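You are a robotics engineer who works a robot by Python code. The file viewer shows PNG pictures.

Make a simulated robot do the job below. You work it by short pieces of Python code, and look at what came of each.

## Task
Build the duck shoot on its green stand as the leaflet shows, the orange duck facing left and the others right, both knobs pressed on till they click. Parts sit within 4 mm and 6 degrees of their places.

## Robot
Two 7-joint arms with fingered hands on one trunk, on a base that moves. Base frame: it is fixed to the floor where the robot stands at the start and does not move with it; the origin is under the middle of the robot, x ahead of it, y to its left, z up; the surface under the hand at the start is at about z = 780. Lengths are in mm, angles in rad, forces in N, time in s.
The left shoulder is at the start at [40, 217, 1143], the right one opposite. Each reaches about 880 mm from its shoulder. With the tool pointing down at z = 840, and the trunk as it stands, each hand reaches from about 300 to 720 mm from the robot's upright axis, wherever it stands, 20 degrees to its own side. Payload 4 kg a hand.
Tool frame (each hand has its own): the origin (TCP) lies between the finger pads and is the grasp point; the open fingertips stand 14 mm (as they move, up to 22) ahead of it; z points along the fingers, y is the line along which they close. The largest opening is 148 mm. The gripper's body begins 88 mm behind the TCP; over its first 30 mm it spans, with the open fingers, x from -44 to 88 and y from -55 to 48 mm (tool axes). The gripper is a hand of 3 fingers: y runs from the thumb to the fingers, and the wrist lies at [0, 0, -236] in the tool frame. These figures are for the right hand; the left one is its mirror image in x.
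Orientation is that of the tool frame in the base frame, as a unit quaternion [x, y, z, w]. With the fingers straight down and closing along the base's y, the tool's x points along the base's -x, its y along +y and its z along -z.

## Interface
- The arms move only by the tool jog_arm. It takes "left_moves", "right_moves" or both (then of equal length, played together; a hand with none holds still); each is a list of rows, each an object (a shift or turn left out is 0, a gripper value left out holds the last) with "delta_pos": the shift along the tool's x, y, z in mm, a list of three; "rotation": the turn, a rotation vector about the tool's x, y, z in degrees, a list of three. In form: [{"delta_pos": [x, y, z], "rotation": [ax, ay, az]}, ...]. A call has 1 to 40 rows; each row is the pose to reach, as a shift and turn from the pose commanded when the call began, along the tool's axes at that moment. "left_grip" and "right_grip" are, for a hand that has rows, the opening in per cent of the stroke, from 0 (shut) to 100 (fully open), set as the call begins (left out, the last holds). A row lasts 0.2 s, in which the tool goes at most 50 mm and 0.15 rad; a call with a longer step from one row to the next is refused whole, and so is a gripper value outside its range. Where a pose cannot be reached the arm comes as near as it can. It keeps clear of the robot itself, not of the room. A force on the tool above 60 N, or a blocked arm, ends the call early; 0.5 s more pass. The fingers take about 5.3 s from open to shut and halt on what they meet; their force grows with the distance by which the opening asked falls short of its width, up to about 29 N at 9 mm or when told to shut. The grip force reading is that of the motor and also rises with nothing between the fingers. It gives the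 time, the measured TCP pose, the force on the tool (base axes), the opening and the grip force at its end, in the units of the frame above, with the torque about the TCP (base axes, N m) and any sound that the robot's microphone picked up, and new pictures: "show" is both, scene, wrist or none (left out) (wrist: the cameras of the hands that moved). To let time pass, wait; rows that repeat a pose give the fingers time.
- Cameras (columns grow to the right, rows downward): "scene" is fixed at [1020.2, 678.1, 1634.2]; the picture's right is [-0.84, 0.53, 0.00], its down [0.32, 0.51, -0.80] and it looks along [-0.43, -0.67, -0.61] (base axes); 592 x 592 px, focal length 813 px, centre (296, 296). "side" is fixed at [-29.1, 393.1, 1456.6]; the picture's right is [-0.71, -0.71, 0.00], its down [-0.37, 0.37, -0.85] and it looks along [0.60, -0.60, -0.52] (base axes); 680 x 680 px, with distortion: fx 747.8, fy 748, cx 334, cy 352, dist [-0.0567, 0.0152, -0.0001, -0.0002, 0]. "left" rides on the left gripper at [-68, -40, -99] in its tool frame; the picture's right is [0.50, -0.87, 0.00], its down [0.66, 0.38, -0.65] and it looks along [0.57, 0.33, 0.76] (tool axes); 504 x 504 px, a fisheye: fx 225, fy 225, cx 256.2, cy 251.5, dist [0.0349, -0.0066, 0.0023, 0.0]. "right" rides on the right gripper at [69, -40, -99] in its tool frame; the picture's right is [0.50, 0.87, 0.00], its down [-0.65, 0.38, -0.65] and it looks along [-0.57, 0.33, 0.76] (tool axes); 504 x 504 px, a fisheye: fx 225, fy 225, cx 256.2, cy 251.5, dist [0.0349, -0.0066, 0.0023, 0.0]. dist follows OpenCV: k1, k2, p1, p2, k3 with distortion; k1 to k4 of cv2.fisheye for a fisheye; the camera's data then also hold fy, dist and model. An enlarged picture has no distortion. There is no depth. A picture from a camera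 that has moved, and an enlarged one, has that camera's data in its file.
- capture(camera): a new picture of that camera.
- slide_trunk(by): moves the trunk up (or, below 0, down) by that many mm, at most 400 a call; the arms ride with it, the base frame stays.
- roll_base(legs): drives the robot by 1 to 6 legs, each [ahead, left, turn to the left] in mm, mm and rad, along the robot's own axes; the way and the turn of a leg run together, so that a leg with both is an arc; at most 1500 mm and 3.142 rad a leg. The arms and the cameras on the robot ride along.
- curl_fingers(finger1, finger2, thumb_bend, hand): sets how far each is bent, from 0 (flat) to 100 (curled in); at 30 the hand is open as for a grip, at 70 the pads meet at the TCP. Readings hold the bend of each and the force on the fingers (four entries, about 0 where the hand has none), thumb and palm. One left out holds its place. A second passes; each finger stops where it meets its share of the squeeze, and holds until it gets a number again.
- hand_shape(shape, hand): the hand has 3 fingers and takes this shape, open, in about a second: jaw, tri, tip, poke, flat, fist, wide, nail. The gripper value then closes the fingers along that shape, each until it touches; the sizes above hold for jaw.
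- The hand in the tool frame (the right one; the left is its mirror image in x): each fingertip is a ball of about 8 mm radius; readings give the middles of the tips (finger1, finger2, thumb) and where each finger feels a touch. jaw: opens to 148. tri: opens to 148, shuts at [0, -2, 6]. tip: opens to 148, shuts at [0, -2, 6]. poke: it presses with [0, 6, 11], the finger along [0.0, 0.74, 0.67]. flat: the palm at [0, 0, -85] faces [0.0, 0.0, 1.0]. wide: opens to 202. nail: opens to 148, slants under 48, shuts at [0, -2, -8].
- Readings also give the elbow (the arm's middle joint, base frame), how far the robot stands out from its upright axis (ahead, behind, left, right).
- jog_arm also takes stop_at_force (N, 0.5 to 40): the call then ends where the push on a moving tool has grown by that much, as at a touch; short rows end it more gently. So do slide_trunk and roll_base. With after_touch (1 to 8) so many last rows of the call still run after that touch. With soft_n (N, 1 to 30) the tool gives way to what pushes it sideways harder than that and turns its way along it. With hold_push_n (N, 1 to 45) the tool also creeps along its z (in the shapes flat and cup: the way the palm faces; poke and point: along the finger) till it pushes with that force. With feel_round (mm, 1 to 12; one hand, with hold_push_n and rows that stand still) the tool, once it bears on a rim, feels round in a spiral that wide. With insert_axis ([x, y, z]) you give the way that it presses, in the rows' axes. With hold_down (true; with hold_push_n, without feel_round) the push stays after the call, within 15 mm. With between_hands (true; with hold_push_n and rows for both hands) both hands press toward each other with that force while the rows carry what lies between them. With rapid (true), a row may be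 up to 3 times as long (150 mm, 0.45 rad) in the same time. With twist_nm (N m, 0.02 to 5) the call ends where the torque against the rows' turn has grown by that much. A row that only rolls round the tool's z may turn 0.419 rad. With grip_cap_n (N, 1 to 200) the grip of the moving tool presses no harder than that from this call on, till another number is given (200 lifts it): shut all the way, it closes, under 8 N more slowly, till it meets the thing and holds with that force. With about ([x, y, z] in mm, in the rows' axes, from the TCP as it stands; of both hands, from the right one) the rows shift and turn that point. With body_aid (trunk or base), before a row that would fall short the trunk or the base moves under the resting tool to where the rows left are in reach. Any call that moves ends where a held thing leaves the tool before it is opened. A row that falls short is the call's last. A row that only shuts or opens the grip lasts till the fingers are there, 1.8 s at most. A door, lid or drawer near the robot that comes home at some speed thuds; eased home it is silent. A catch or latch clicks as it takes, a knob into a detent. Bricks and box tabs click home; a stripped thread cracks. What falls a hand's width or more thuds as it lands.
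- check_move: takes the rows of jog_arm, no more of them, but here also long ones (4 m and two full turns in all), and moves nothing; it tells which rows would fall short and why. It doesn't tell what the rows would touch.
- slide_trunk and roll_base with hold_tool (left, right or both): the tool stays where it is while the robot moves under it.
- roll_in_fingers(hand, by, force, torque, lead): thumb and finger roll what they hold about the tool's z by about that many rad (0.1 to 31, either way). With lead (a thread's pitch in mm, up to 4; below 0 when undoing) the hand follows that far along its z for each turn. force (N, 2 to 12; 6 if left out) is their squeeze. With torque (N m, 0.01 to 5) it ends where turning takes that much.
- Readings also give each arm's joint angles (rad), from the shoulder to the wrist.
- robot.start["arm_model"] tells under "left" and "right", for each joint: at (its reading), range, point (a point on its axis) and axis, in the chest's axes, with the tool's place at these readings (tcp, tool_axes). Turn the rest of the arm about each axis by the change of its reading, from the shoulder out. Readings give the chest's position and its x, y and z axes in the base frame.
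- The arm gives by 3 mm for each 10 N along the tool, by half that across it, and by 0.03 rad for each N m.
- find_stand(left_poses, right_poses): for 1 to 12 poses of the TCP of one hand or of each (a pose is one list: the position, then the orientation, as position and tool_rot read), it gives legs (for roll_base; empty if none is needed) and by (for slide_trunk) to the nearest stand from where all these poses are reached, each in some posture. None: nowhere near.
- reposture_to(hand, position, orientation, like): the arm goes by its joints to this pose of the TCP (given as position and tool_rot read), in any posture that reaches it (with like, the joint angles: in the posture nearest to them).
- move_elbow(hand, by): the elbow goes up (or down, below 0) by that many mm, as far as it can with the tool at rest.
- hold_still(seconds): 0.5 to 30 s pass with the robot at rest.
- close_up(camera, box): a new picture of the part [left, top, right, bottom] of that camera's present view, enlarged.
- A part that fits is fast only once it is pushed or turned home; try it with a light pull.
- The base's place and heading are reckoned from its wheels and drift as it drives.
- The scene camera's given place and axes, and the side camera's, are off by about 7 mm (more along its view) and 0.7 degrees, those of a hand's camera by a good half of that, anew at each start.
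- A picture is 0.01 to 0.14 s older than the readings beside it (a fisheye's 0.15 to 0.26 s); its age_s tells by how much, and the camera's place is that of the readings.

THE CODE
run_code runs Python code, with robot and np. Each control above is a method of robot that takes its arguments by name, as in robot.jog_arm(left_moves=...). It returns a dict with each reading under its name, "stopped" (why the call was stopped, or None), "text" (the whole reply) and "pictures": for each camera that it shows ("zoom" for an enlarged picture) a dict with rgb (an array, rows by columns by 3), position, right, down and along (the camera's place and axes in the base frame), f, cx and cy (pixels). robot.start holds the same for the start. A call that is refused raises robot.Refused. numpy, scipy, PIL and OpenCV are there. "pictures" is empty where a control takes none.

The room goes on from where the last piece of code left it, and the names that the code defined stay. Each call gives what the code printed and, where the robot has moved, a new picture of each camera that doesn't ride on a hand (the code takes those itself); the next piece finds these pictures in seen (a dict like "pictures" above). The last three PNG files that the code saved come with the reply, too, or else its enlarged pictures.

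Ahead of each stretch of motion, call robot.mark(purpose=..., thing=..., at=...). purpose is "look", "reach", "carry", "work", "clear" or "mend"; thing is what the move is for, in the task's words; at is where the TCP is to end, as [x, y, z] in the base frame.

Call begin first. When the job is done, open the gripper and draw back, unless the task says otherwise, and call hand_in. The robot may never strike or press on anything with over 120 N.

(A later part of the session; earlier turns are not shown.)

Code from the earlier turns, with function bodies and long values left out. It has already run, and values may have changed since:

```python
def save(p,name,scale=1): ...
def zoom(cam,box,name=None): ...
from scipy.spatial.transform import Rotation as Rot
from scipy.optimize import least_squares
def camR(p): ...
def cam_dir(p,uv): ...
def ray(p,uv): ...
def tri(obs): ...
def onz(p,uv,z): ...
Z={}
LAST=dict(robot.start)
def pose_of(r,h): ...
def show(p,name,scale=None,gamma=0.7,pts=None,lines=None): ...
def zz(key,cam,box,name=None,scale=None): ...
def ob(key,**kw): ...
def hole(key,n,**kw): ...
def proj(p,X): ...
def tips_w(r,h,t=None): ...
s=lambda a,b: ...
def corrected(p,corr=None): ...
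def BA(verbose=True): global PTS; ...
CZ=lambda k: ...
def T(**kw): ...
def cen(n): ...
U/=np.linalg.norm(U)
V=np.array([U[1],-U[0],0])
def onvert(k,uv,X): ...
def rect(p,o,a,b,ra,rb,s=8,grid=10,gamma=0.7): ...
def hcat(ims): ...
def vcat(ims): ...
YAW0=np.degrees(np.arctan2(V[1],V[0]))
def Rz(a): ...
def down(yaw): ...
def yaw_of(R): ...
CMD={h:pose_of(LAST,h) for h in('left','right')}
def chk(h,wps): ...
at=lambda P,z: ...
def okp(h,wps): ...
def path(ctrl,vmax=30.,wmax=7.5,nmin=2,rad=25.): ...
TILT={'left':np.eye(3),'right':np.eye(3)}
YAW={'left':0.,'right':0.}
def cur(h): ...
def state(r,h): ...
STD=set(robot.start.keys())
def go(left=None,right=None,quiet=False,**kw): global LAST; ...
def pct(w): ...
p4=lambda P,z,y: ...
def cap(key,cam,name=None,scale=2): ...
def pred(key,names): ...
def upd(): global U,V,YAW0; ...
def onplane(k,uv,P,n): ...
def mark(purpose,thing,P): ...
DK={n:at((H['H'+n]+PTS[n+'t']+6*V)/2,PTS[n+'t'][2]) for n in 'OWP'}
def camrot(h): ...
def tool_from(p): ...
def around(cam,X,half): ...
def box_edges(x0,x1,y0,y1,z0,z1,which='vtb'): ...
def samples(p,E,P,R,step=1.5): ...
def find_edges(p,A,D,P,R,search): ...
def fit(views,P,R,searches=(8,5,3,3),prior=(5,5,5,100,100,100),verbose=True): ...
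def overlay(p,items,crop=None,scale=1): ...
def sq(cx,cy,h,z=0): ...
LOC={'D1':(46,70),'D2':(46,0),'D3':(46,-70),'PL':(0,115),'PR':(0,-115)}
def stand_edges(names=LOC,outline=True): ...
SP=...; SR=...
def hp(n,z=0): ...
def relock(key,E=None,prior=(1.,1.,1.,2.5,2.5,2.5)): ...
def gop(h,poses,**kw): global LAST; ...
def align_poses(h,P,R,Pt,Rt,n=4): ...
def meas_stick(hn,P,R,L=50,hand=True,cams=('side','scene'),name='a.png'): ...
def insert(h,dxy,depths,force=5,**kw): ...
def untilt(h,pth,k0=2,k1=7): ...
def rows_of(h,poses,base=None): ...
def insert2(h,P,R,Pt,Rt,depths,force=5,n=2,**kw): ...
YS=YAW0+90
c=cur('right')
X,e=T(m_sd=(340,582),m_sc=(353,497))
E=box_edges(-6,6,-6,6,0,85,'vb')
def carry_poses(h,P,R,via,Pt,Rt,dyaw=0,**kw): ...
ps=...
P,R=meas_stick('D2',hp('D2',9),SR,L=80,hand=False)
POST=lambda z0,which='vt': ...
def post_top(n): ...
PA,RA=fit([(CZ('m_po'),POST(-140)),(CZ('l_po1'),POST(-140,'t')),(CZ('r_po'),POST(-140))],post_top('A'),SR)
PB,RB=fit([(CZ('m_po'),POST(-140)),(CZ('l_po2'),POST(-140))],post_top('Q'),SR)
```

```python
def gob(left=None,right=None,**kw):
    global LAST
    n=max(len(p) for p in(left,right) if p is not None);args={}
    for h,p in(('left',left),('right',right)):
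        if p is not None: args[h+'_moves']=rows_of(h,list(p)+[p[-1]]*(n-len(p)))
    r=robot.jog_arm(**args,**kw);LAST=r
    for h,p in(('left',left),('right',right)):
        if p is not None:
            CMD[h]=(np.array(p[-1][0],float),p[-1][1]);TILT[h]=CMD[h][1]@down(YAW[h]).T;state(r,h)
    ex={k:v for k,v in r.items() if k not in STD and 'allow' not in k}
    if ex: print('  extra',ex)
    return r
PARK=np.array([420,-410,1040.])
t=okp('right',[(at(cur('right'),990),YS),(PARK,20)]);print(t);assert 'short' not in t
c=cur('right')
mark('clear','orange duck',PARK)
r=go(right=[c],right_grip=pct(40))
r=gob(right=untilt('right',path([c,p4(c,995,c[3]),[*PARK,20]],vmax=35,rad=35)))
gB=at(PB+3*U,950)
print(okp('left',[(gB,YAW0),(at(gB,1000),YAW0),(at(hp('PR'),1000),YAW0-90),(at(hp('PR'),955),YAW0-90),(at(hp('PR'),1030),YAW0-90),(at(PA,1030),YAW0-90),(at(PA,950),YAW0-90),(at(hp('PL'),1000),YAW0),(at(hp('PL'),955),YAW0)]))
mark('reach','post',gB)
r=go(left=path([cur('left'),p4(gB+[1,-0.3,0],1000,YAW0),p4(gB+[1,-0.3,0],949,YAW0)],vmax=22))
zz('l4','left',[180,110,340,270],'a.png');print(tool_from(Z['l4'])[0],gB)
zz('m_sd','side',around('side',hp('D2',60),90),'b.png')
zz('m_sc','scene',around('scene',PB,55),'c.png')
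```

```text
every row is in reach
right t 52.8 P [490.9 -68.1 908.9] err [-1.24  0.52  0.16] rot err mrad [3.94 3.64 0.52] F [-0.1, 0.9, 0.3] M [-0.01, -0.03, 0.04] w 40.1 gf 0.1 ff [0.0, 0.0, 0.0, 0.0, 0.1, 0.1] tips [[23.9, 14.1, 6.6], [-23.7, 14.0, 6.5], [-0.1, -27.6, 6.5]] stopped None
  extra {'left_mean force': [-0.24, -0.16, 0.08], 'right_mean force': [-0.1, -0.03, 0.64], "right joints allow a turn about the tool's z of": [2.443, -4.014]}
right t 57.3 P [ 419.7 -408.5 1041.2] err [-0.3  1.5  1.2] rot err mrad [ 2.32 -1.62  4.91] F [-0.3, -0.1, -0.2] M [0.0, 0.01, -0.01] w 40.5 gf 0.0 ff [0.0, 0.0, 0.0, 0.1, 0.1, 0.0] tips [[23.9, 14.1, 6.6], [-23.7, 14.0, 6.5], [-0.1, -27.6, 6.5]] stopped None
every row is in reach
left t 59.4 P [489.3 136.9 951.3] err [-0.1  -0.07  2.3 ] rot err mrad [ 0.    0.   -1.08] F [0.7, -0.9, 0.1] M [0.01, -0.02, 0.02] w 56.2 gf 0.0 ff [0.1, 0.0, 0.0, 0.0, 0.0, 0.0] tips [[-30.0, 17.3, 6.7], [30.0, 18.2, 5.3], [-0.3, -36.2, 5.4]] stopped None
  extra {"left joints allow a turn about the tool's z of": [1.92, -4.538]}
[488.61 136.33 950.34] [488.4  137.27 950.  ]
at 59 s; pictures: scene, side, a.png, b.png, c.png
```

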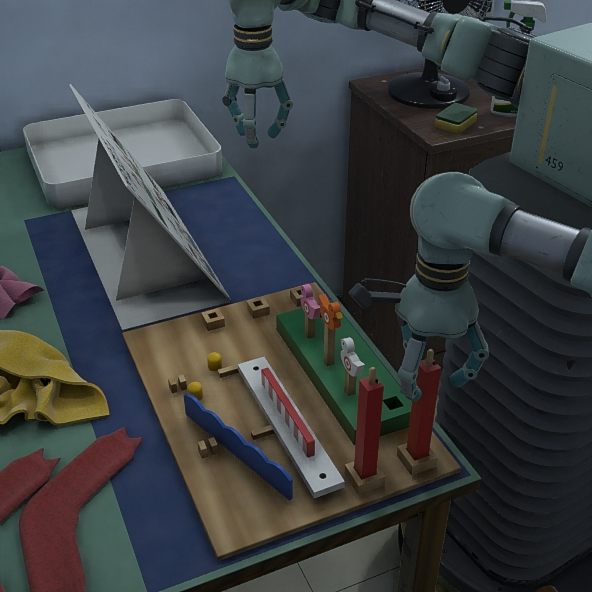

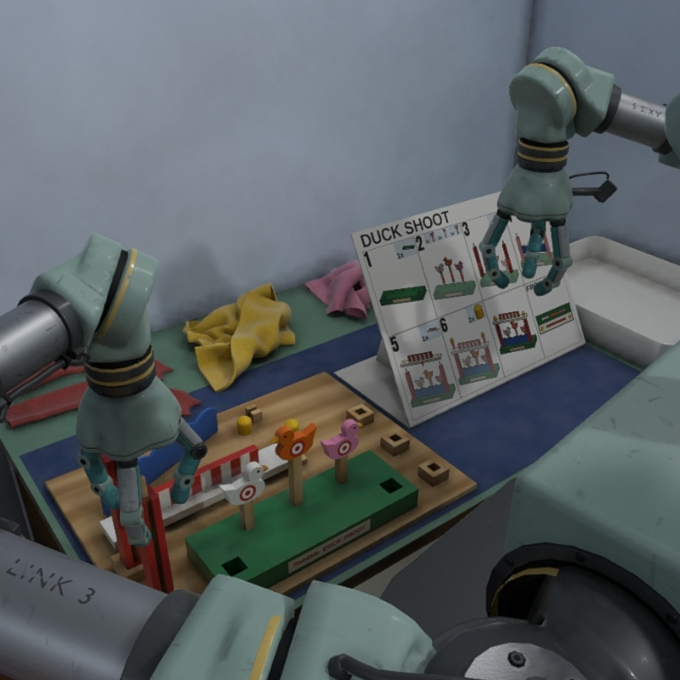

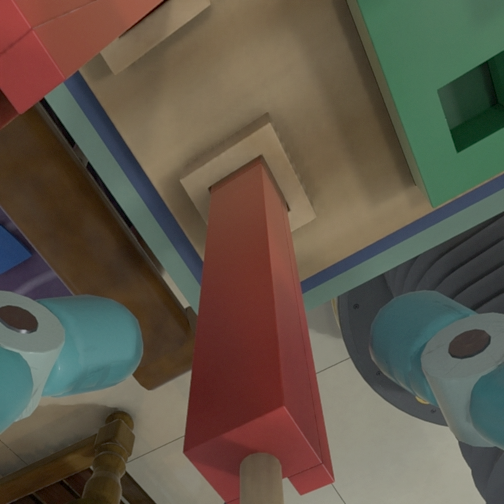

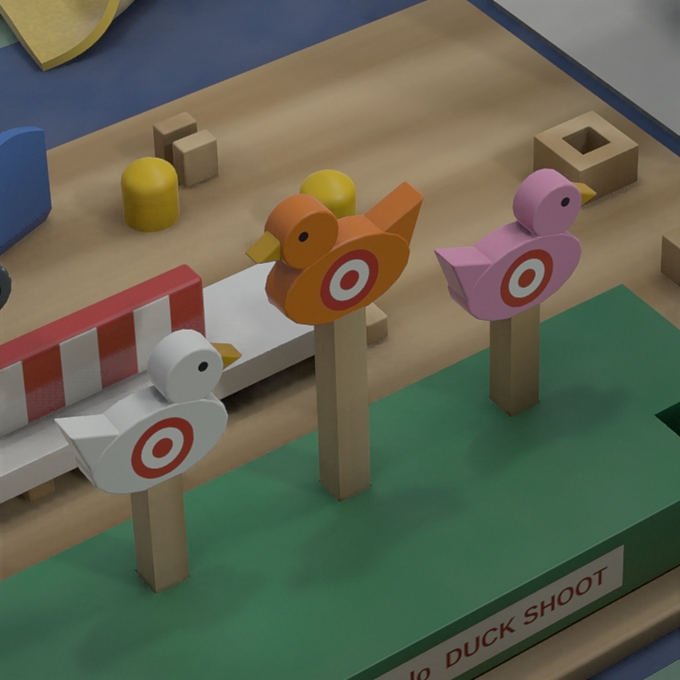

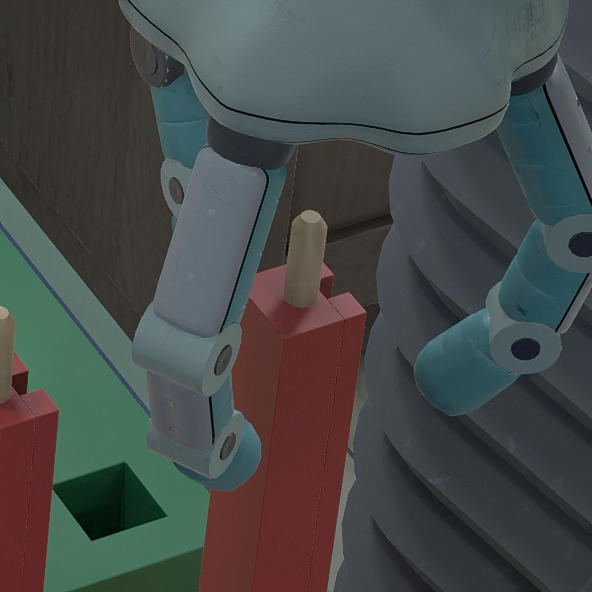

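```python
for n,hn,uv in(('Wt','D1',(162,447)),('Ot','D2',(349,279)),('Pt','D3',(526,278))):
    X=onplane('m_sd',uv,hp(hn)-6*V,V);print(n,SR.T@(X-hp(hn)),'rise',X[2]-PTS[n][2])
r=go(left=[cur('left')],left_grip=0,grip_cap_n=14)
zz('l5','left',[180,130,340,290],'a.png')
zz('m_sd','side',around('side',PB-[0,0,50],75),'b.png')
zz('m_sc','scene',around('scene',PB-[0,0,70],75),'c.png')
P,R=fit([(CZ('m_sc'),box_edges(-11,11,-11,11,-150,-45,'v')+POST(-1,'t')),(CZ('m_sd'),box_edges(-11,11,-11,11,-100,-45,'v'))],PB,SR,searches=(12,8,5,3,3))
print(P-PB,Rot.from_matrix(SR.T@R).as_rotvec(degrees=True))
```

```text
Wt [-6.   -0.02 57.33] rise 6.497077939449468
Ot [-6.    0.14 89.38] rise 7.115899306451183
Pt [-6.    0.22 56.78] rise 6.118512760829276
left t 61.6 P [489.3 136.7 951.1] err [-0.1  -0.27  2.1 ] rot err mrad [ 0.    0.   -1.08] F [-0.7, -0.2, -0.1] M [-0.01, -0.03, -0.03] w 23.9 gf 13.8 ff [10.3, 10.4, 0.0, 0.0, 9.1, 0.0] tips [[-17.4, 7.6, 5.2], [16.0, 7.8, 4.4], [0.2, -14.5, 3.8]] stopped None
  extra {'left_mean force': [0.01, 0.04, 0.03], 'left_touch': [[-10.9, 7.6, 5.0], [11.2, 7.8, 5.1], [-1.0, -8.8, 3.8]], 'right_mean force': [0.21, 0.09, -0.05], "left joints allow a turn about the tool's z of": [1.92, -4.538]}
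fit n [136, 85] med res 0.24 dx [  0.61   2.88   1.39 -18.56   7.2  -17.85]
[0.61 2.88 1.39] [-1.11  0.26 -1.02]
at 62 s; pictures: scene, side, a.png, b.png, c.png
```

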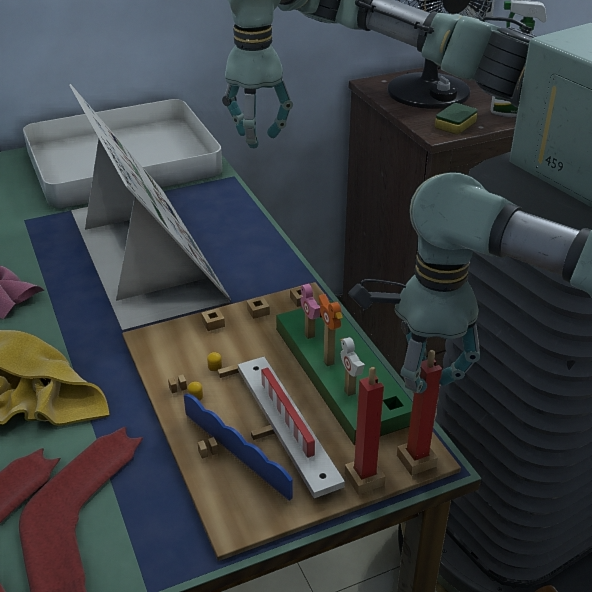

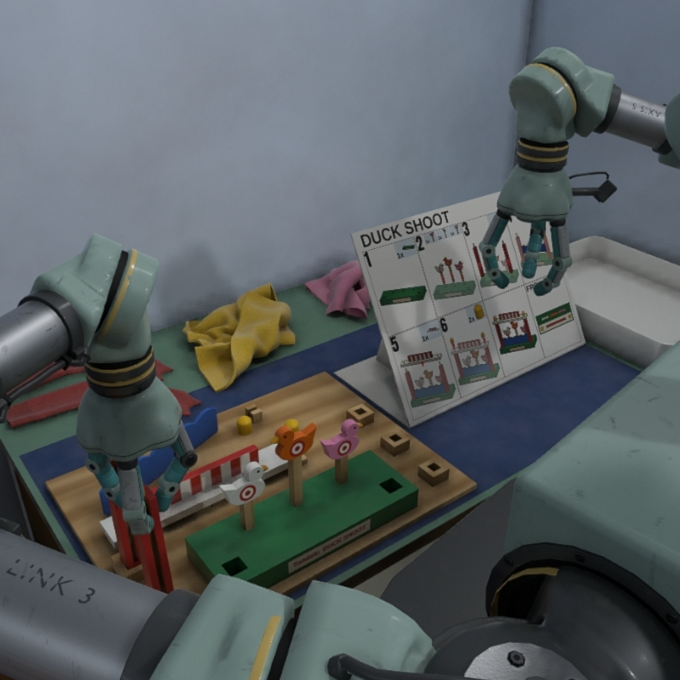

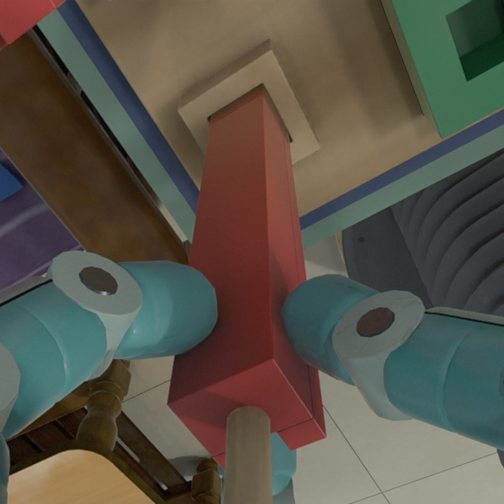

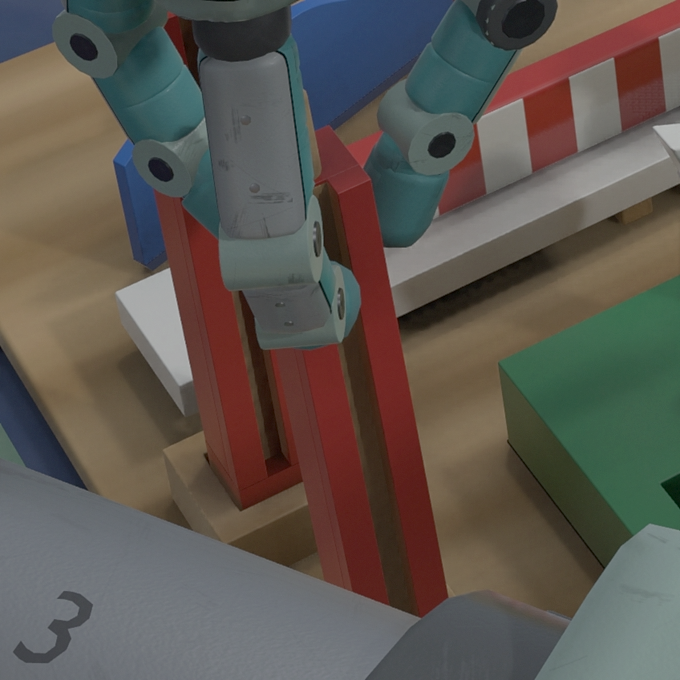

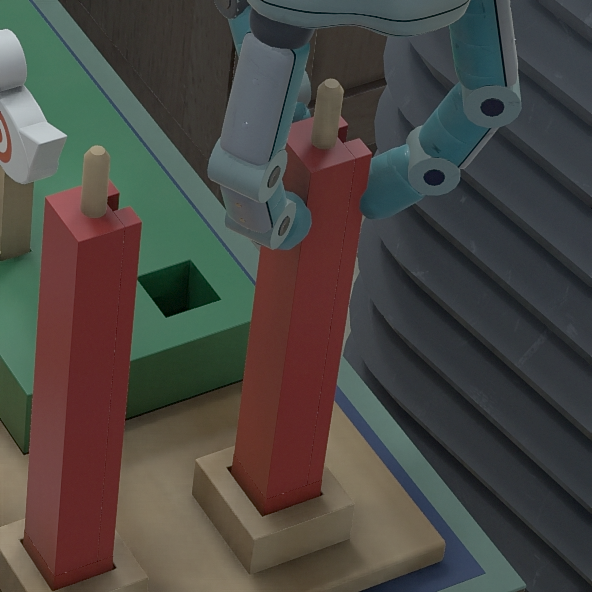

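```python
mark('carry','post',at(hp('PR'),955))
c=cur('left')
r=go(left=[c+[0,0,dz,0] for dz in(3,7,12,17,22,27,32)],stop_at_force=6)
zz('l6','left',[180,130,340,290],'a.png')
zz('m_sd','side',around('side',PB-[0,0,40],75),'b.png')
zz('m_sc','scene',around('scene',PB-[0,0,45],75),'c.png')
P,R=fit([(CZ('m_sc'),box_edges(-11,11,-11,11,-165,-45,'v')+POST(-1,'t')),(CZ('m_sd'),box_edges(-11,11,-11,11,-100,-45,'v'))],P+[0,0,31],R,searches=(15,12,8,5,3,3))
print(P-PB,Rot.from_matrix(SR.T@R).as_rotvec(degrees=True))
hcat([overlay(CZ(k),[(POST(-172,'vtb'),P,R)]) for k in('m_sd','m_sc')]).save('b.png')
```

```text
left t 63.5 P [489.8 137.  981.6] err [0.4  0.03 0.6 ] rot err mrad [ 0.    0.   -1.08] F [0.5, 0.6, -0.9] M [0.03, -0.02, 0.02] w 23.9 gf 14.0 ff [12.9, 12.9, 0.0, 0.0, 7.6, 0.1] tips [[-16.4, 9.1, 4.9], [15.4, 9.3, 5.1], [0.2, -14.5, 3.8]] stopped None
  extra {'left_touch': [[-11.4, 9.2, 5.4], [10.7, 9.4, 4.8], [0.1, -8.9, 3.5]], "left joints allow a turn about the tool's z of": [1.92, -4.712]}
fit n [137, 84] med res 0.25 dx [ 0.15  1.58  0.7  -6.37 -0.81  7.98]
[ 0.77  4.46 33.1 ] [-1.47  0.15 -0.57]
at 64 s; pictures: scene, side, a.png, c.png, b.png
```

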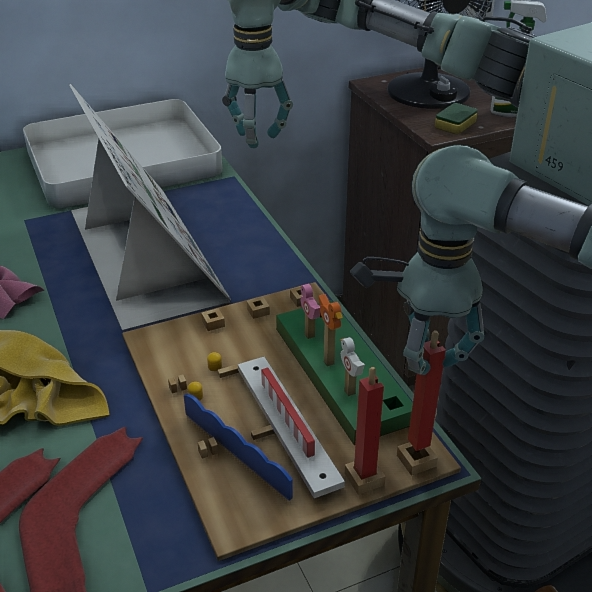

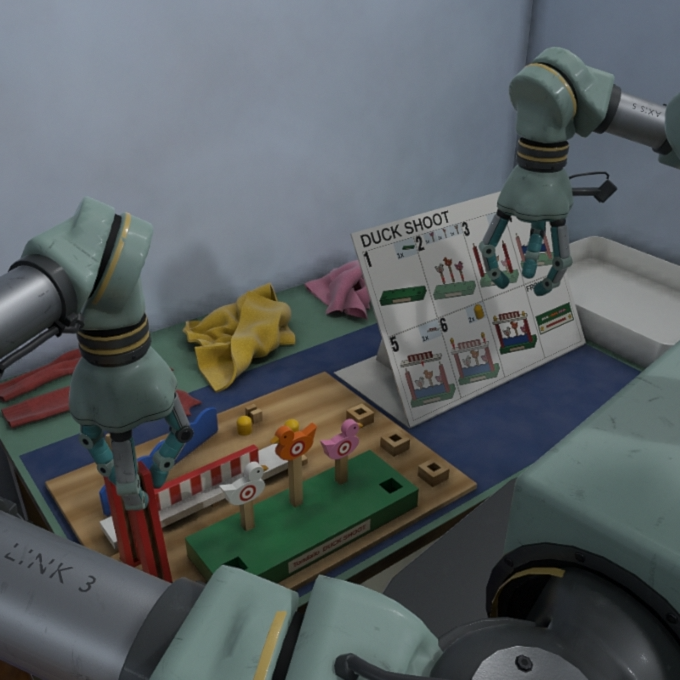

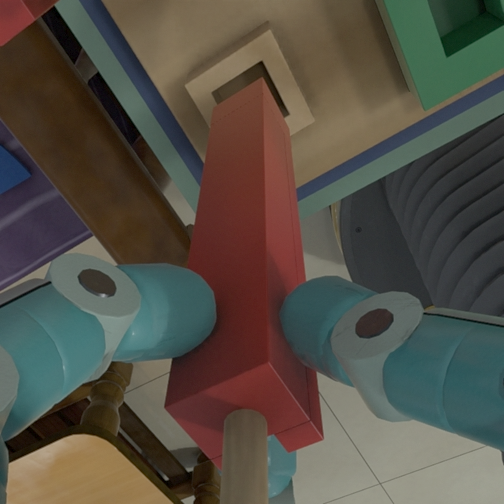

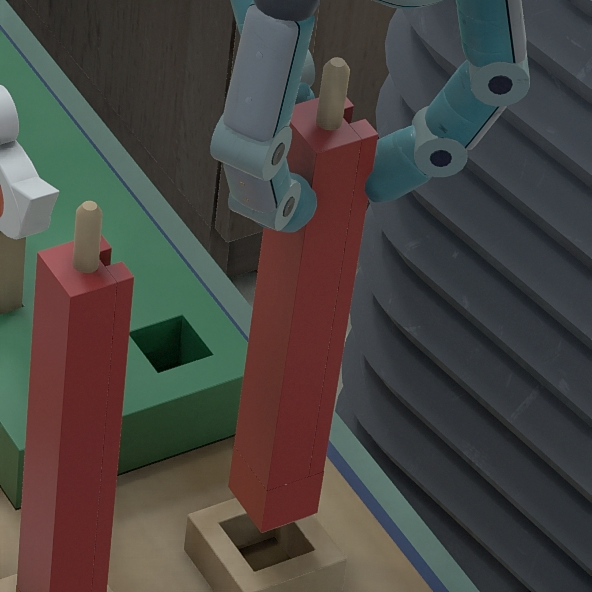

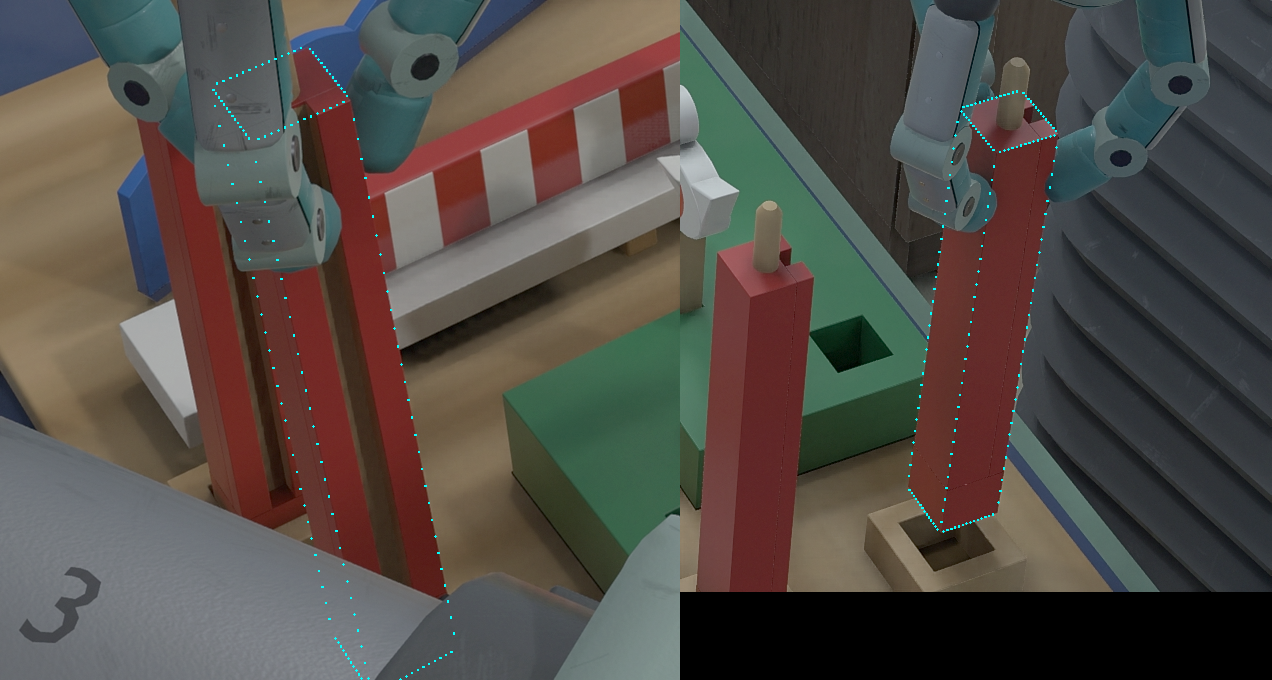

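```python
Pb=P+R@[0,0,-172]
RPR=SR@Rz(-90)
ps=carry_poses('left',Pb,R,[p4(Pb,850,0),p4(hp('PL')-5*V,850,0.25),p4(hp('PR')-3*V,850,1)],hp('PR',12),RPR,dyaw=-90,vmax=28,rad=[22,30,18])
YAW['left']=YAW0-90
r=gop('left',ps)
zz('m_sd','side',around('side',hp('PR',60),75),'a.png')
zz('m_sc','scene',around('scene',hp('PR',85),70),'b.png')
cap('m_r','right','c.png')
```

```text
left t 68.0 P [ 430.5 -175.2  989.6] err [-1.83  1.65  2.88] rot err mrad [ 0.13 -1.55 -1.26] F [0.1, -0.8, -0.7] M [-0.02, -0.03, -0.01] w 22.8 gf 14.2 ff [13.7, 14.2, 0.1, 0.0, 4.3, 0.0] tips [[-16.4, 9.8, 5.1], [15.4, 9.3, 5.1], [0.3, -14.0, 4.1]] stopped None
  extra {'left_touch': [[-11.3, 10.0, 5.6], [10.3, 9.1, 5.2], [-0.2, -9.3, 4.5]]}
at 68 s; pictures: scene, side, a.png, b.png, c.png
```

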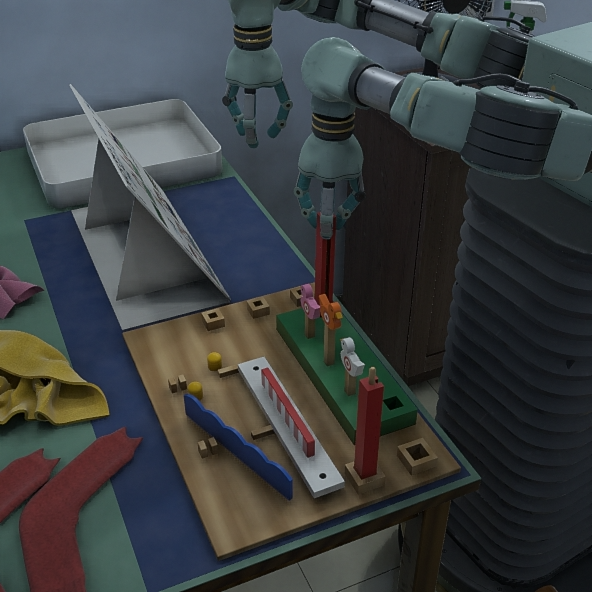

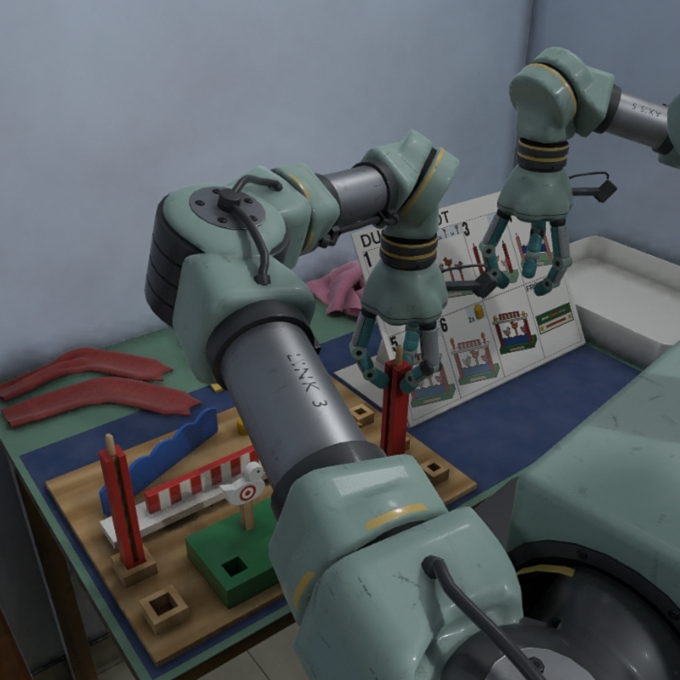

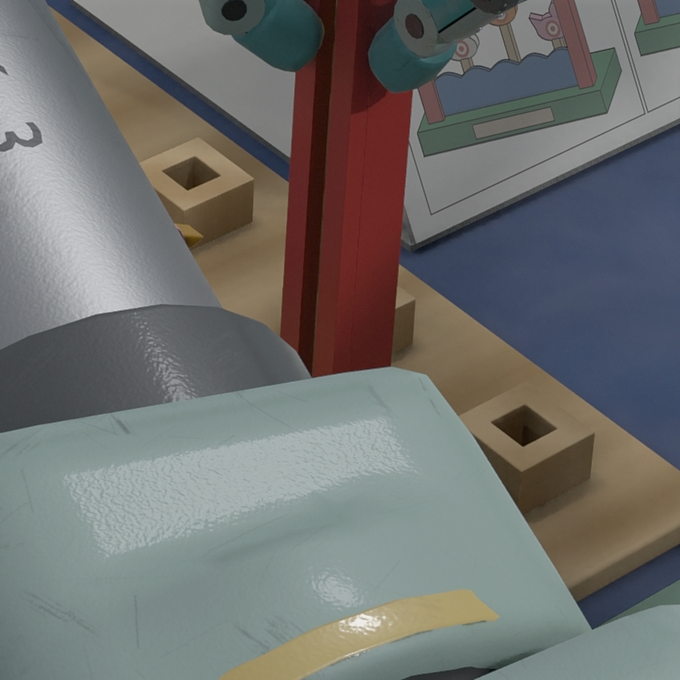

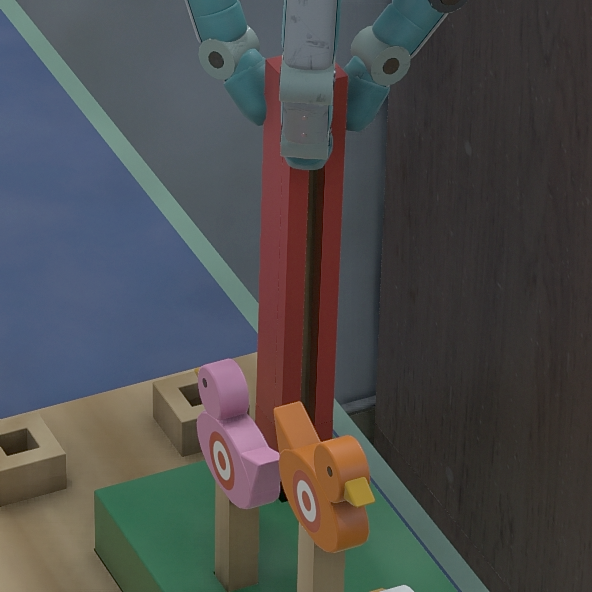

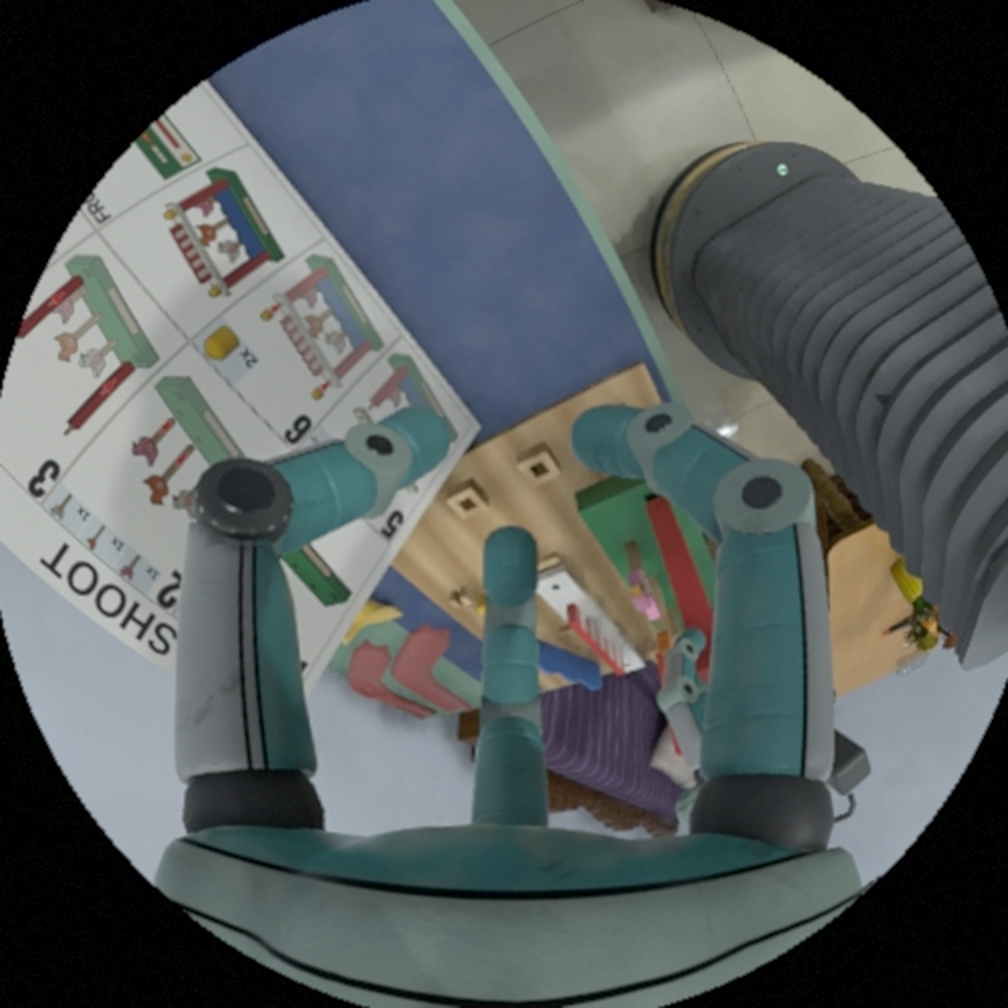

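```python
zz('m_l','left',[190,100,330,240]);zz('m_r','right',[280,225,365,310])
PE=lambda z0,z1,w='v':box_edges(-11,11,-11,11,z0,z1,w)
pl_=relock('m_l',sq(*LOC['PR'],11.4)+box_edges(-26,74,-140,140,-1,0,'t'))
pr_=relock('m_r',sq(*LOC['PR'],11.4)+box_edges(-26,74,-140,140,-29,0,'vt'))
vs=[(CZ('m_sd'),PE(40,115)),(CZ('m_sc'),PE(25,125))]
P,R=fit(vs,hp('PR',12),RPR,prior=(5,5,.01,100,100,100),searches=(12,8,5,3,3))
print(SR.T@(P-hp('PR')),Rot.from_matrix(R@RPR.T).as_rotvec(degrees=True)@SR)
vs+=[(pl_,PE(0,100,'vb')),(pr_,PE(0,100,'vb'))]
vcat([hcat([overlay(p,[(E,P,R),(stand_edges(),SP,SR)],(P+[0,0,25],150),2) for p,E in vs[2:]]),hcat([overlay(p,[(E,P,R),(stand_edges(),SP,SR)],(P+[0,0,75],200),1.5) for p,E in vs[:2]])]).save('a.png')
```

```text
fit n [75] med res 0.49 dx [-0.01 -3.   -1.88 -0.22  3.39 14.9 ]
fit n [106] med res 0.2 dx [  5.41   1.79 -12.37  11.56   6.99   6.18]
fit n [86, 89] med res 0.48 dx [  1.69   0.21   0.     3.78 -13.6   10.56]
[ 1.64  0.45 12.  ] [ 0.33 -0.74  0.61]
at 68 s; pictures: a.png
```

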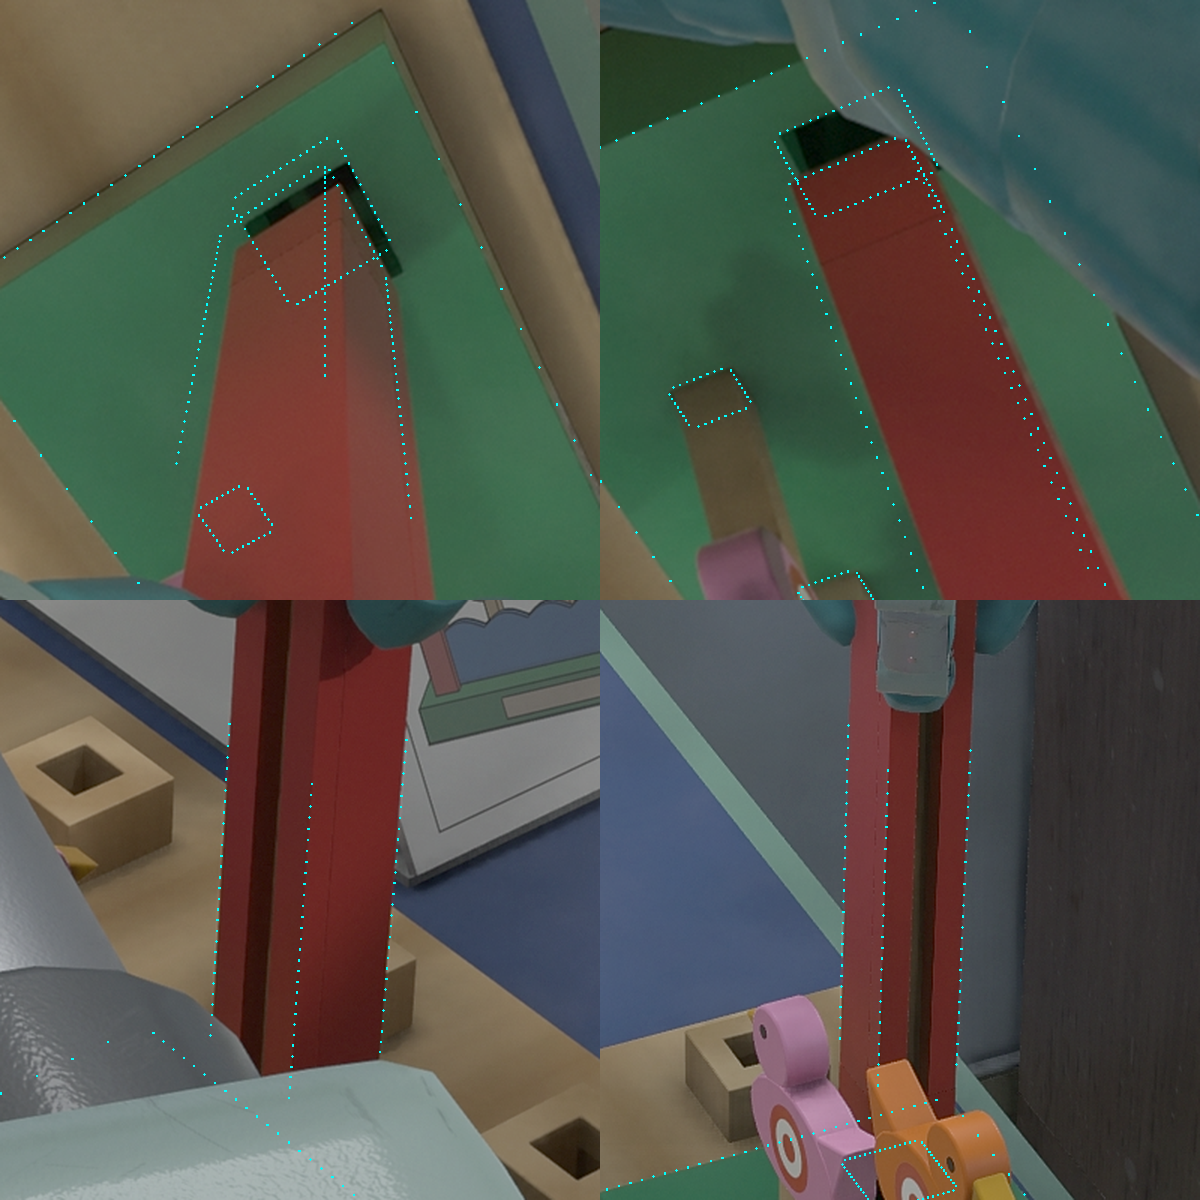

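```python
def pnp(p,pairs,prior=(2,2,2,4,4,4)):
    o=p['position'];R0_=camR(p)
    def mk(x):
        q=dict(p);q['position']=o+x[:3];q['right'],q['down'],q['along']=(Rot.from_rotvec(x[3:]/1000).as_matrix()@R0_).T;return q
    s=least_squares(lambda x:np.r_[(proj(mk(x),[a for a,b in pairs])-np.array([b for a,b in pairs])).ravel(),x/np.array(prior)],np.zeros(6));print('pnp',s.x,s.fun[:-6]);return mk(s.x)
def relock_p(p,E,prior=(.3,.3,.3,.7,.7,.7),searches=(3,3)):
    o=p['position'];E2=[(SP+SR@np.array(a,float)-o,SP+SR@np.array(b,float)-o,[SR@n for n in ns]) for a,b,ns in E]
    P_,R_=fit([(p,E2)],o,np.eye(3),prior=prior,searches=searches)
    q=dict(p);q['position']=o+R_.T@(o-P_);q['right'],q['down'],q['along']=(R_.T@camR(p)).T;return q
sw=lambda v,u,z=0:SP+SR@np.array([v,u,z],float)
u0=proj(pl_,P+[0,0,25])[0];o0=np.array([int(u0[0]-150),int(u0[1]-150)]);cv=lambda a,b:o0+np.array([a,b])/2
pl2=pnp(CZ('m_l'),[(sw(11.4,-126.4),cv(244,228)),(sw(-11.4,-126.4),cv(349,162)),(sw(-11.4,-103.6),cv(402,271)),(sw(-26,-140),cv(387,42))])
pl2=relock_p(pl2,sq(*LOC['PR'],11.4)+box_edges(-26,74,-140,140,-1,0,'t'))
vs=[(CZ('m_sd'),PE(50,130)),(CZ('m_sc'),PE(25,125)),(pl2,PE(0,60,'vb'))]
P1,R1=fit(vs,P,R,searches=(5,4,3,3))
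print(SR.T@(P1-hp('PR')),Rot.from_matrix(R1@RPR.T).as_rotvec(degrees=True)@SR)
hcat([overlay(pl2,[(vs[2][1],P1,R1),(stand_edges(),SP,SR)],(P+[0,0,25],150),2)]+[overlay(p,[(E,P1,R1)],(P+[0,0,85],150),2) for p,E in vs[:2]]).save('a.png')
```

```text
pnp [ 1.01 -2.07  0.63 -1.65 -0.97 -0.07] [-0.47 -0.92 -0.15 -0.28  1.49  1.01 -0.95  0.17]
fit n [88] med res 0.27 dx [ 0.19  0.28 -2.1   0.11 -0.08  0.22]
fit n [90, 89, 117] med res 0.26 dx [-0.15 -0.33 -2.58 -3.29  2.5   4.01]
[1.54 0.1  9.42] [ 0.12 -0.62  0.84]
at 68 s; pictures: a.png
```

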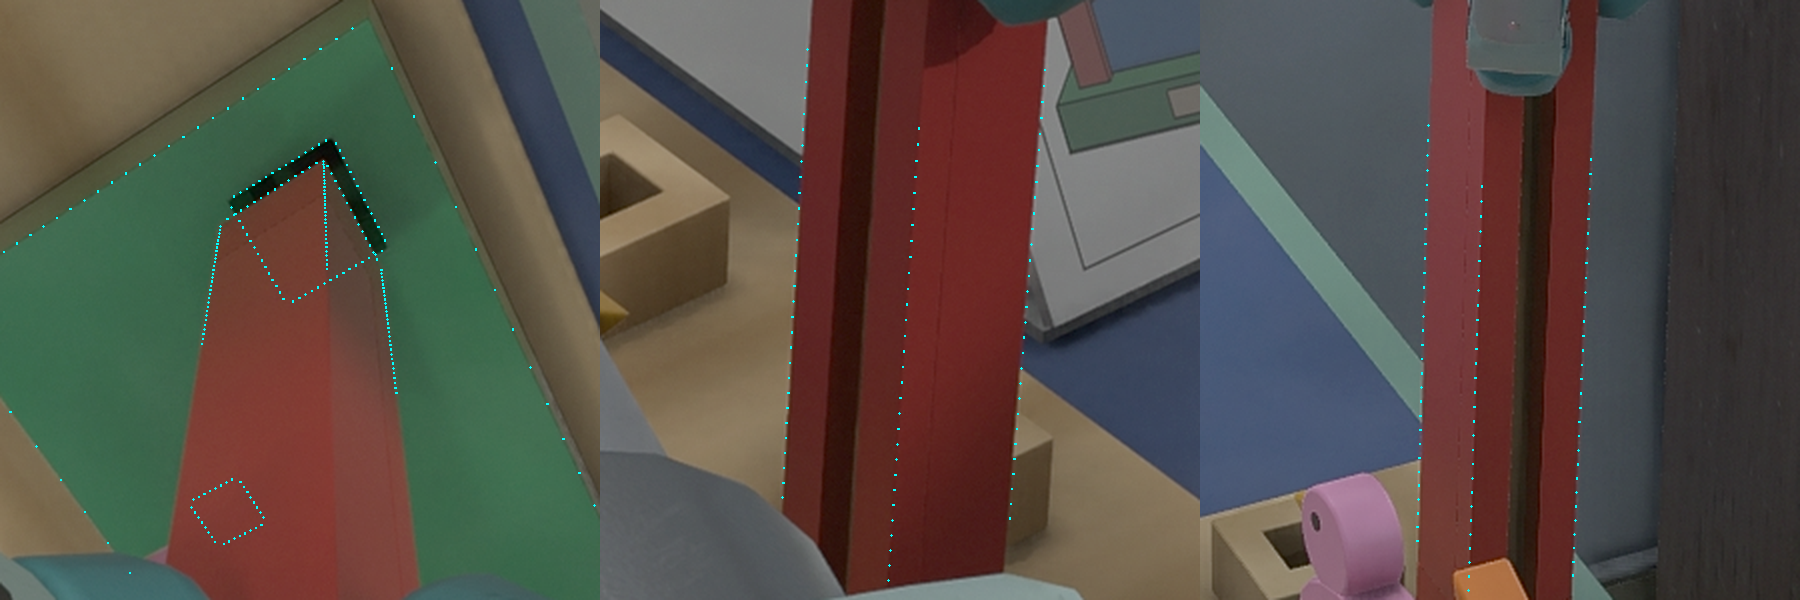

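```python
r=insert2('left',P1+[0,0,1],R1,hp('PR',6),RPR,[2,4,6,9,13,17,21,25,28,30,32,33],force=5)
zz('m_sc','scene',around('scene',hp('PR',85),70),'b.png')
zz('m_l','left',[190,100,330,240],'a.png');zz('m_r','right',[280,225,365,310],'c.png')
```

```text
left t 71.5 P [ 431.7 -175.4  955.9] err [-0.82  1.22  6.58] rot err mrad [0.67 5.76 0.48] F [0.2, 0.2, 1.5] M [-0.03, -0.03, -0.01] w 23.7 gf 13.8 ff [15.2, 15.2, 0.0, 0.0, 4.0, 0.0] tips [[-16.4, 9.8, 5.1], [16.3, 9.8, 5.4], [0.3, -14.0, 4.1]] stopped stopped in row 14 (left hand): the force on the tool changed by as much as was asked; the commanded pose now lies on the row's line, as far along as the tool got
  extra {'left_touch': [[-10.7, 9.6, 4.9], [11.7, 10.1, 5.3], [-0.1, -7.8, 3.7]], 'stopped in row 14 (left hand)': "the force on the tool changed by as much as was asked; the commanded pose now lies on the row's line, as far along as the tool got"}
went down 33.700000000000045
at 71 s; pictures: scene, side, b.png, a.png, c.png
```

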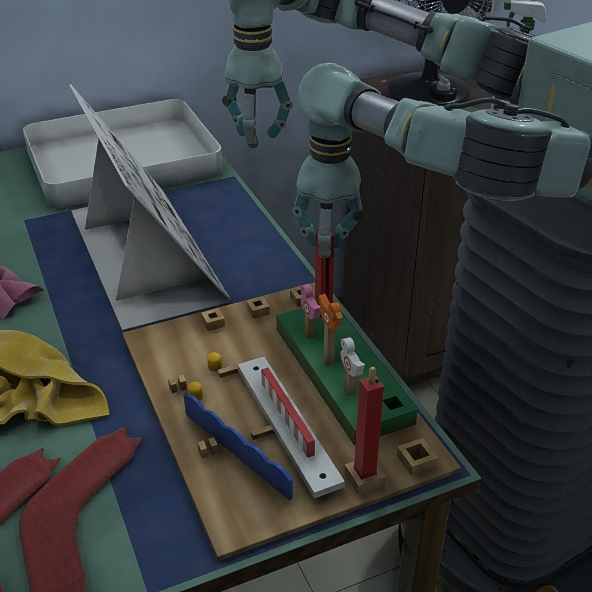

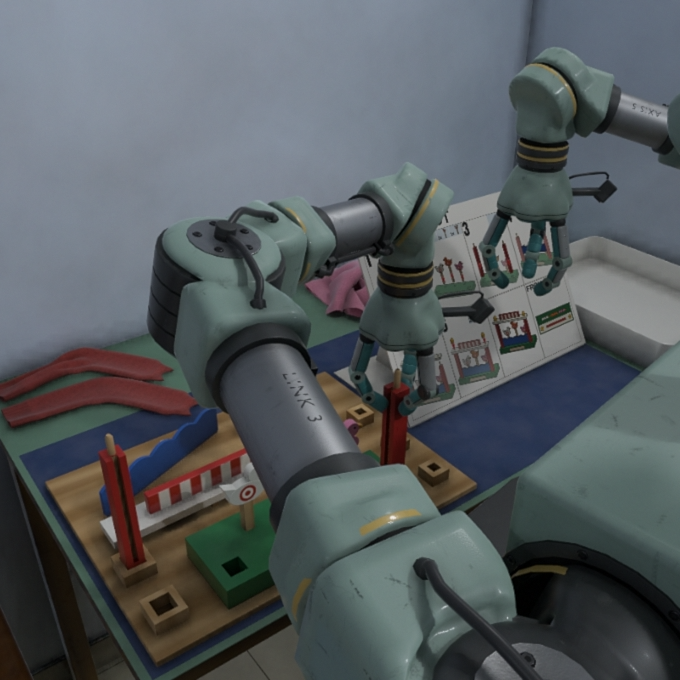

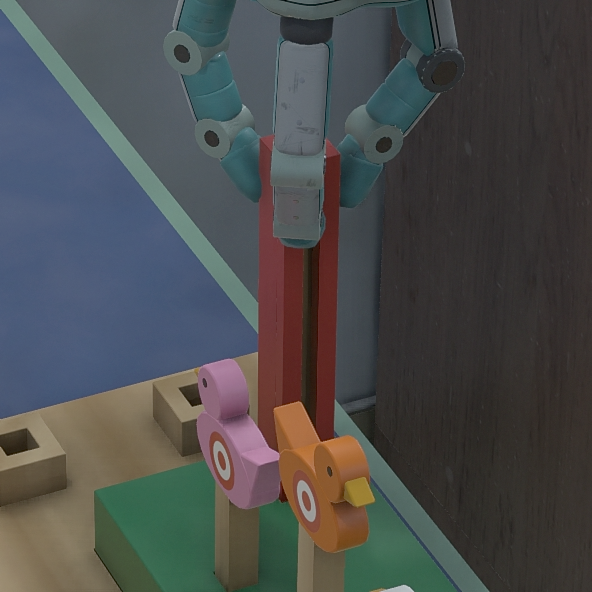

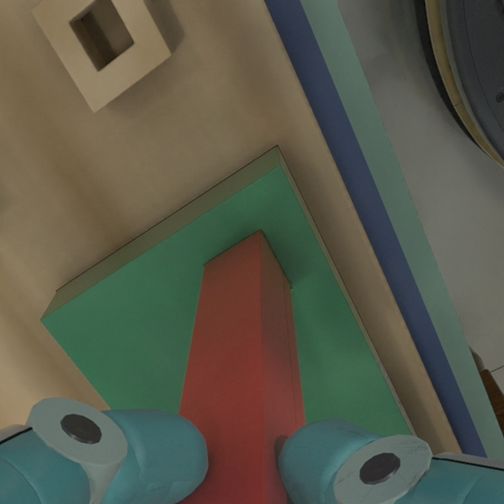

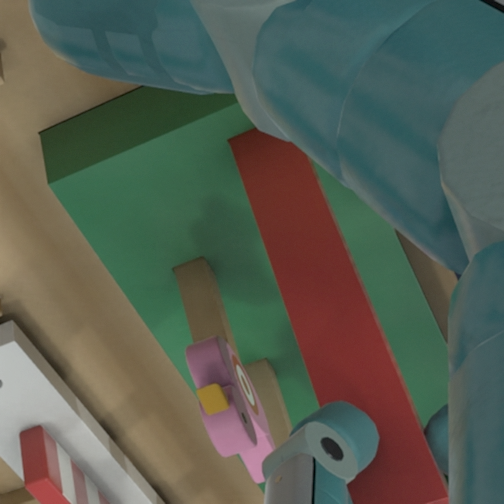

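```python
c=cur('left')
mark('clear','post',at(c,1035))
r=go(left=[c],left_grip=pct(52))
gA=at(PA+0.5*V,950)
mark('reach','second post',gA)
r=gop('left',untilt('left',path([c,p4(c,1042,c[3]),p4(gA+[1,0,0],1036,c[3]),p4(gA+[1,0,0],949,c[3])],vmax=33,rad=28)))
zz('l7','left',[180,110,340,270],'a.png');print(tool_from(Z['l7'])[0],gA)
zz('m_sd','side',around('side',hp('PR',90),85),'b.png')
zz('m_sc','scene',around('scene',hp('PR',100),65),'c.png')
PRp,PRr=fit([(CZ('m_sd'),POST(-145)),(CZ('m_sc'),POST(-100))],hp('PR',150),RPR,searches=(12,8,5,3,3))
print(SR.T@(PRp-hp('PR')),Rot.from_matrix(PRr@RPR.T).as_rotvec(degrees=True)@SR)
```

```text
left t 72.8 P [ 431.7 -175.   955.5] err [-0.82  1.62  2.48] rot err mrad [0.67 5.76 0.48] F [0.5, -0.2, 0.2] M [0.03, -0.01, -0.01] w 51.0 gf 0.1 ff [0.0, 0.1, 0.0, 0.1, 0.0, 0.0] tips [[-28.9, 17.1, 5.9], [28.7, 17.3, 7.2], [0.0, -33.6, 6.3]] stopped None
  extra {'left_mean force': [0.15, 0.05, 1.03], 'right_mean force': [0.17, -0.1, -0.1], "left joints allow a turn about the tool's z of": [0.698, -5.76]}
left t 76.8 P [567.8 123.8 951.8] err [-0.61  0.95  2.8 ] rot err mrad [-3.23 -5.44 -6.97] F [0.1, 0.7, 0.1] M [0.0, 0.0, 0.0] w 51.3 gf 0.0 ff [0.0, 0.0, 0.0, 0.1, 0.1, 0.1] tips [[-28.9, 17.1, 5.9], [28.7, 17.3, 7.2], [0.0, -33.6, 6.3]] stopped None
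[567.35 123.63 950.36] [567.41 122.85 950.  ]
fit n [142, 141] med res 0.26 dx [ 0.13  0.08  1.09 -1.45  0.98  0.38]
[  0.11   0.09 151.09] [-0.09  0.04  0.02]
at 77 s; pictures: scene, side, a.png, b.png, c.png
```

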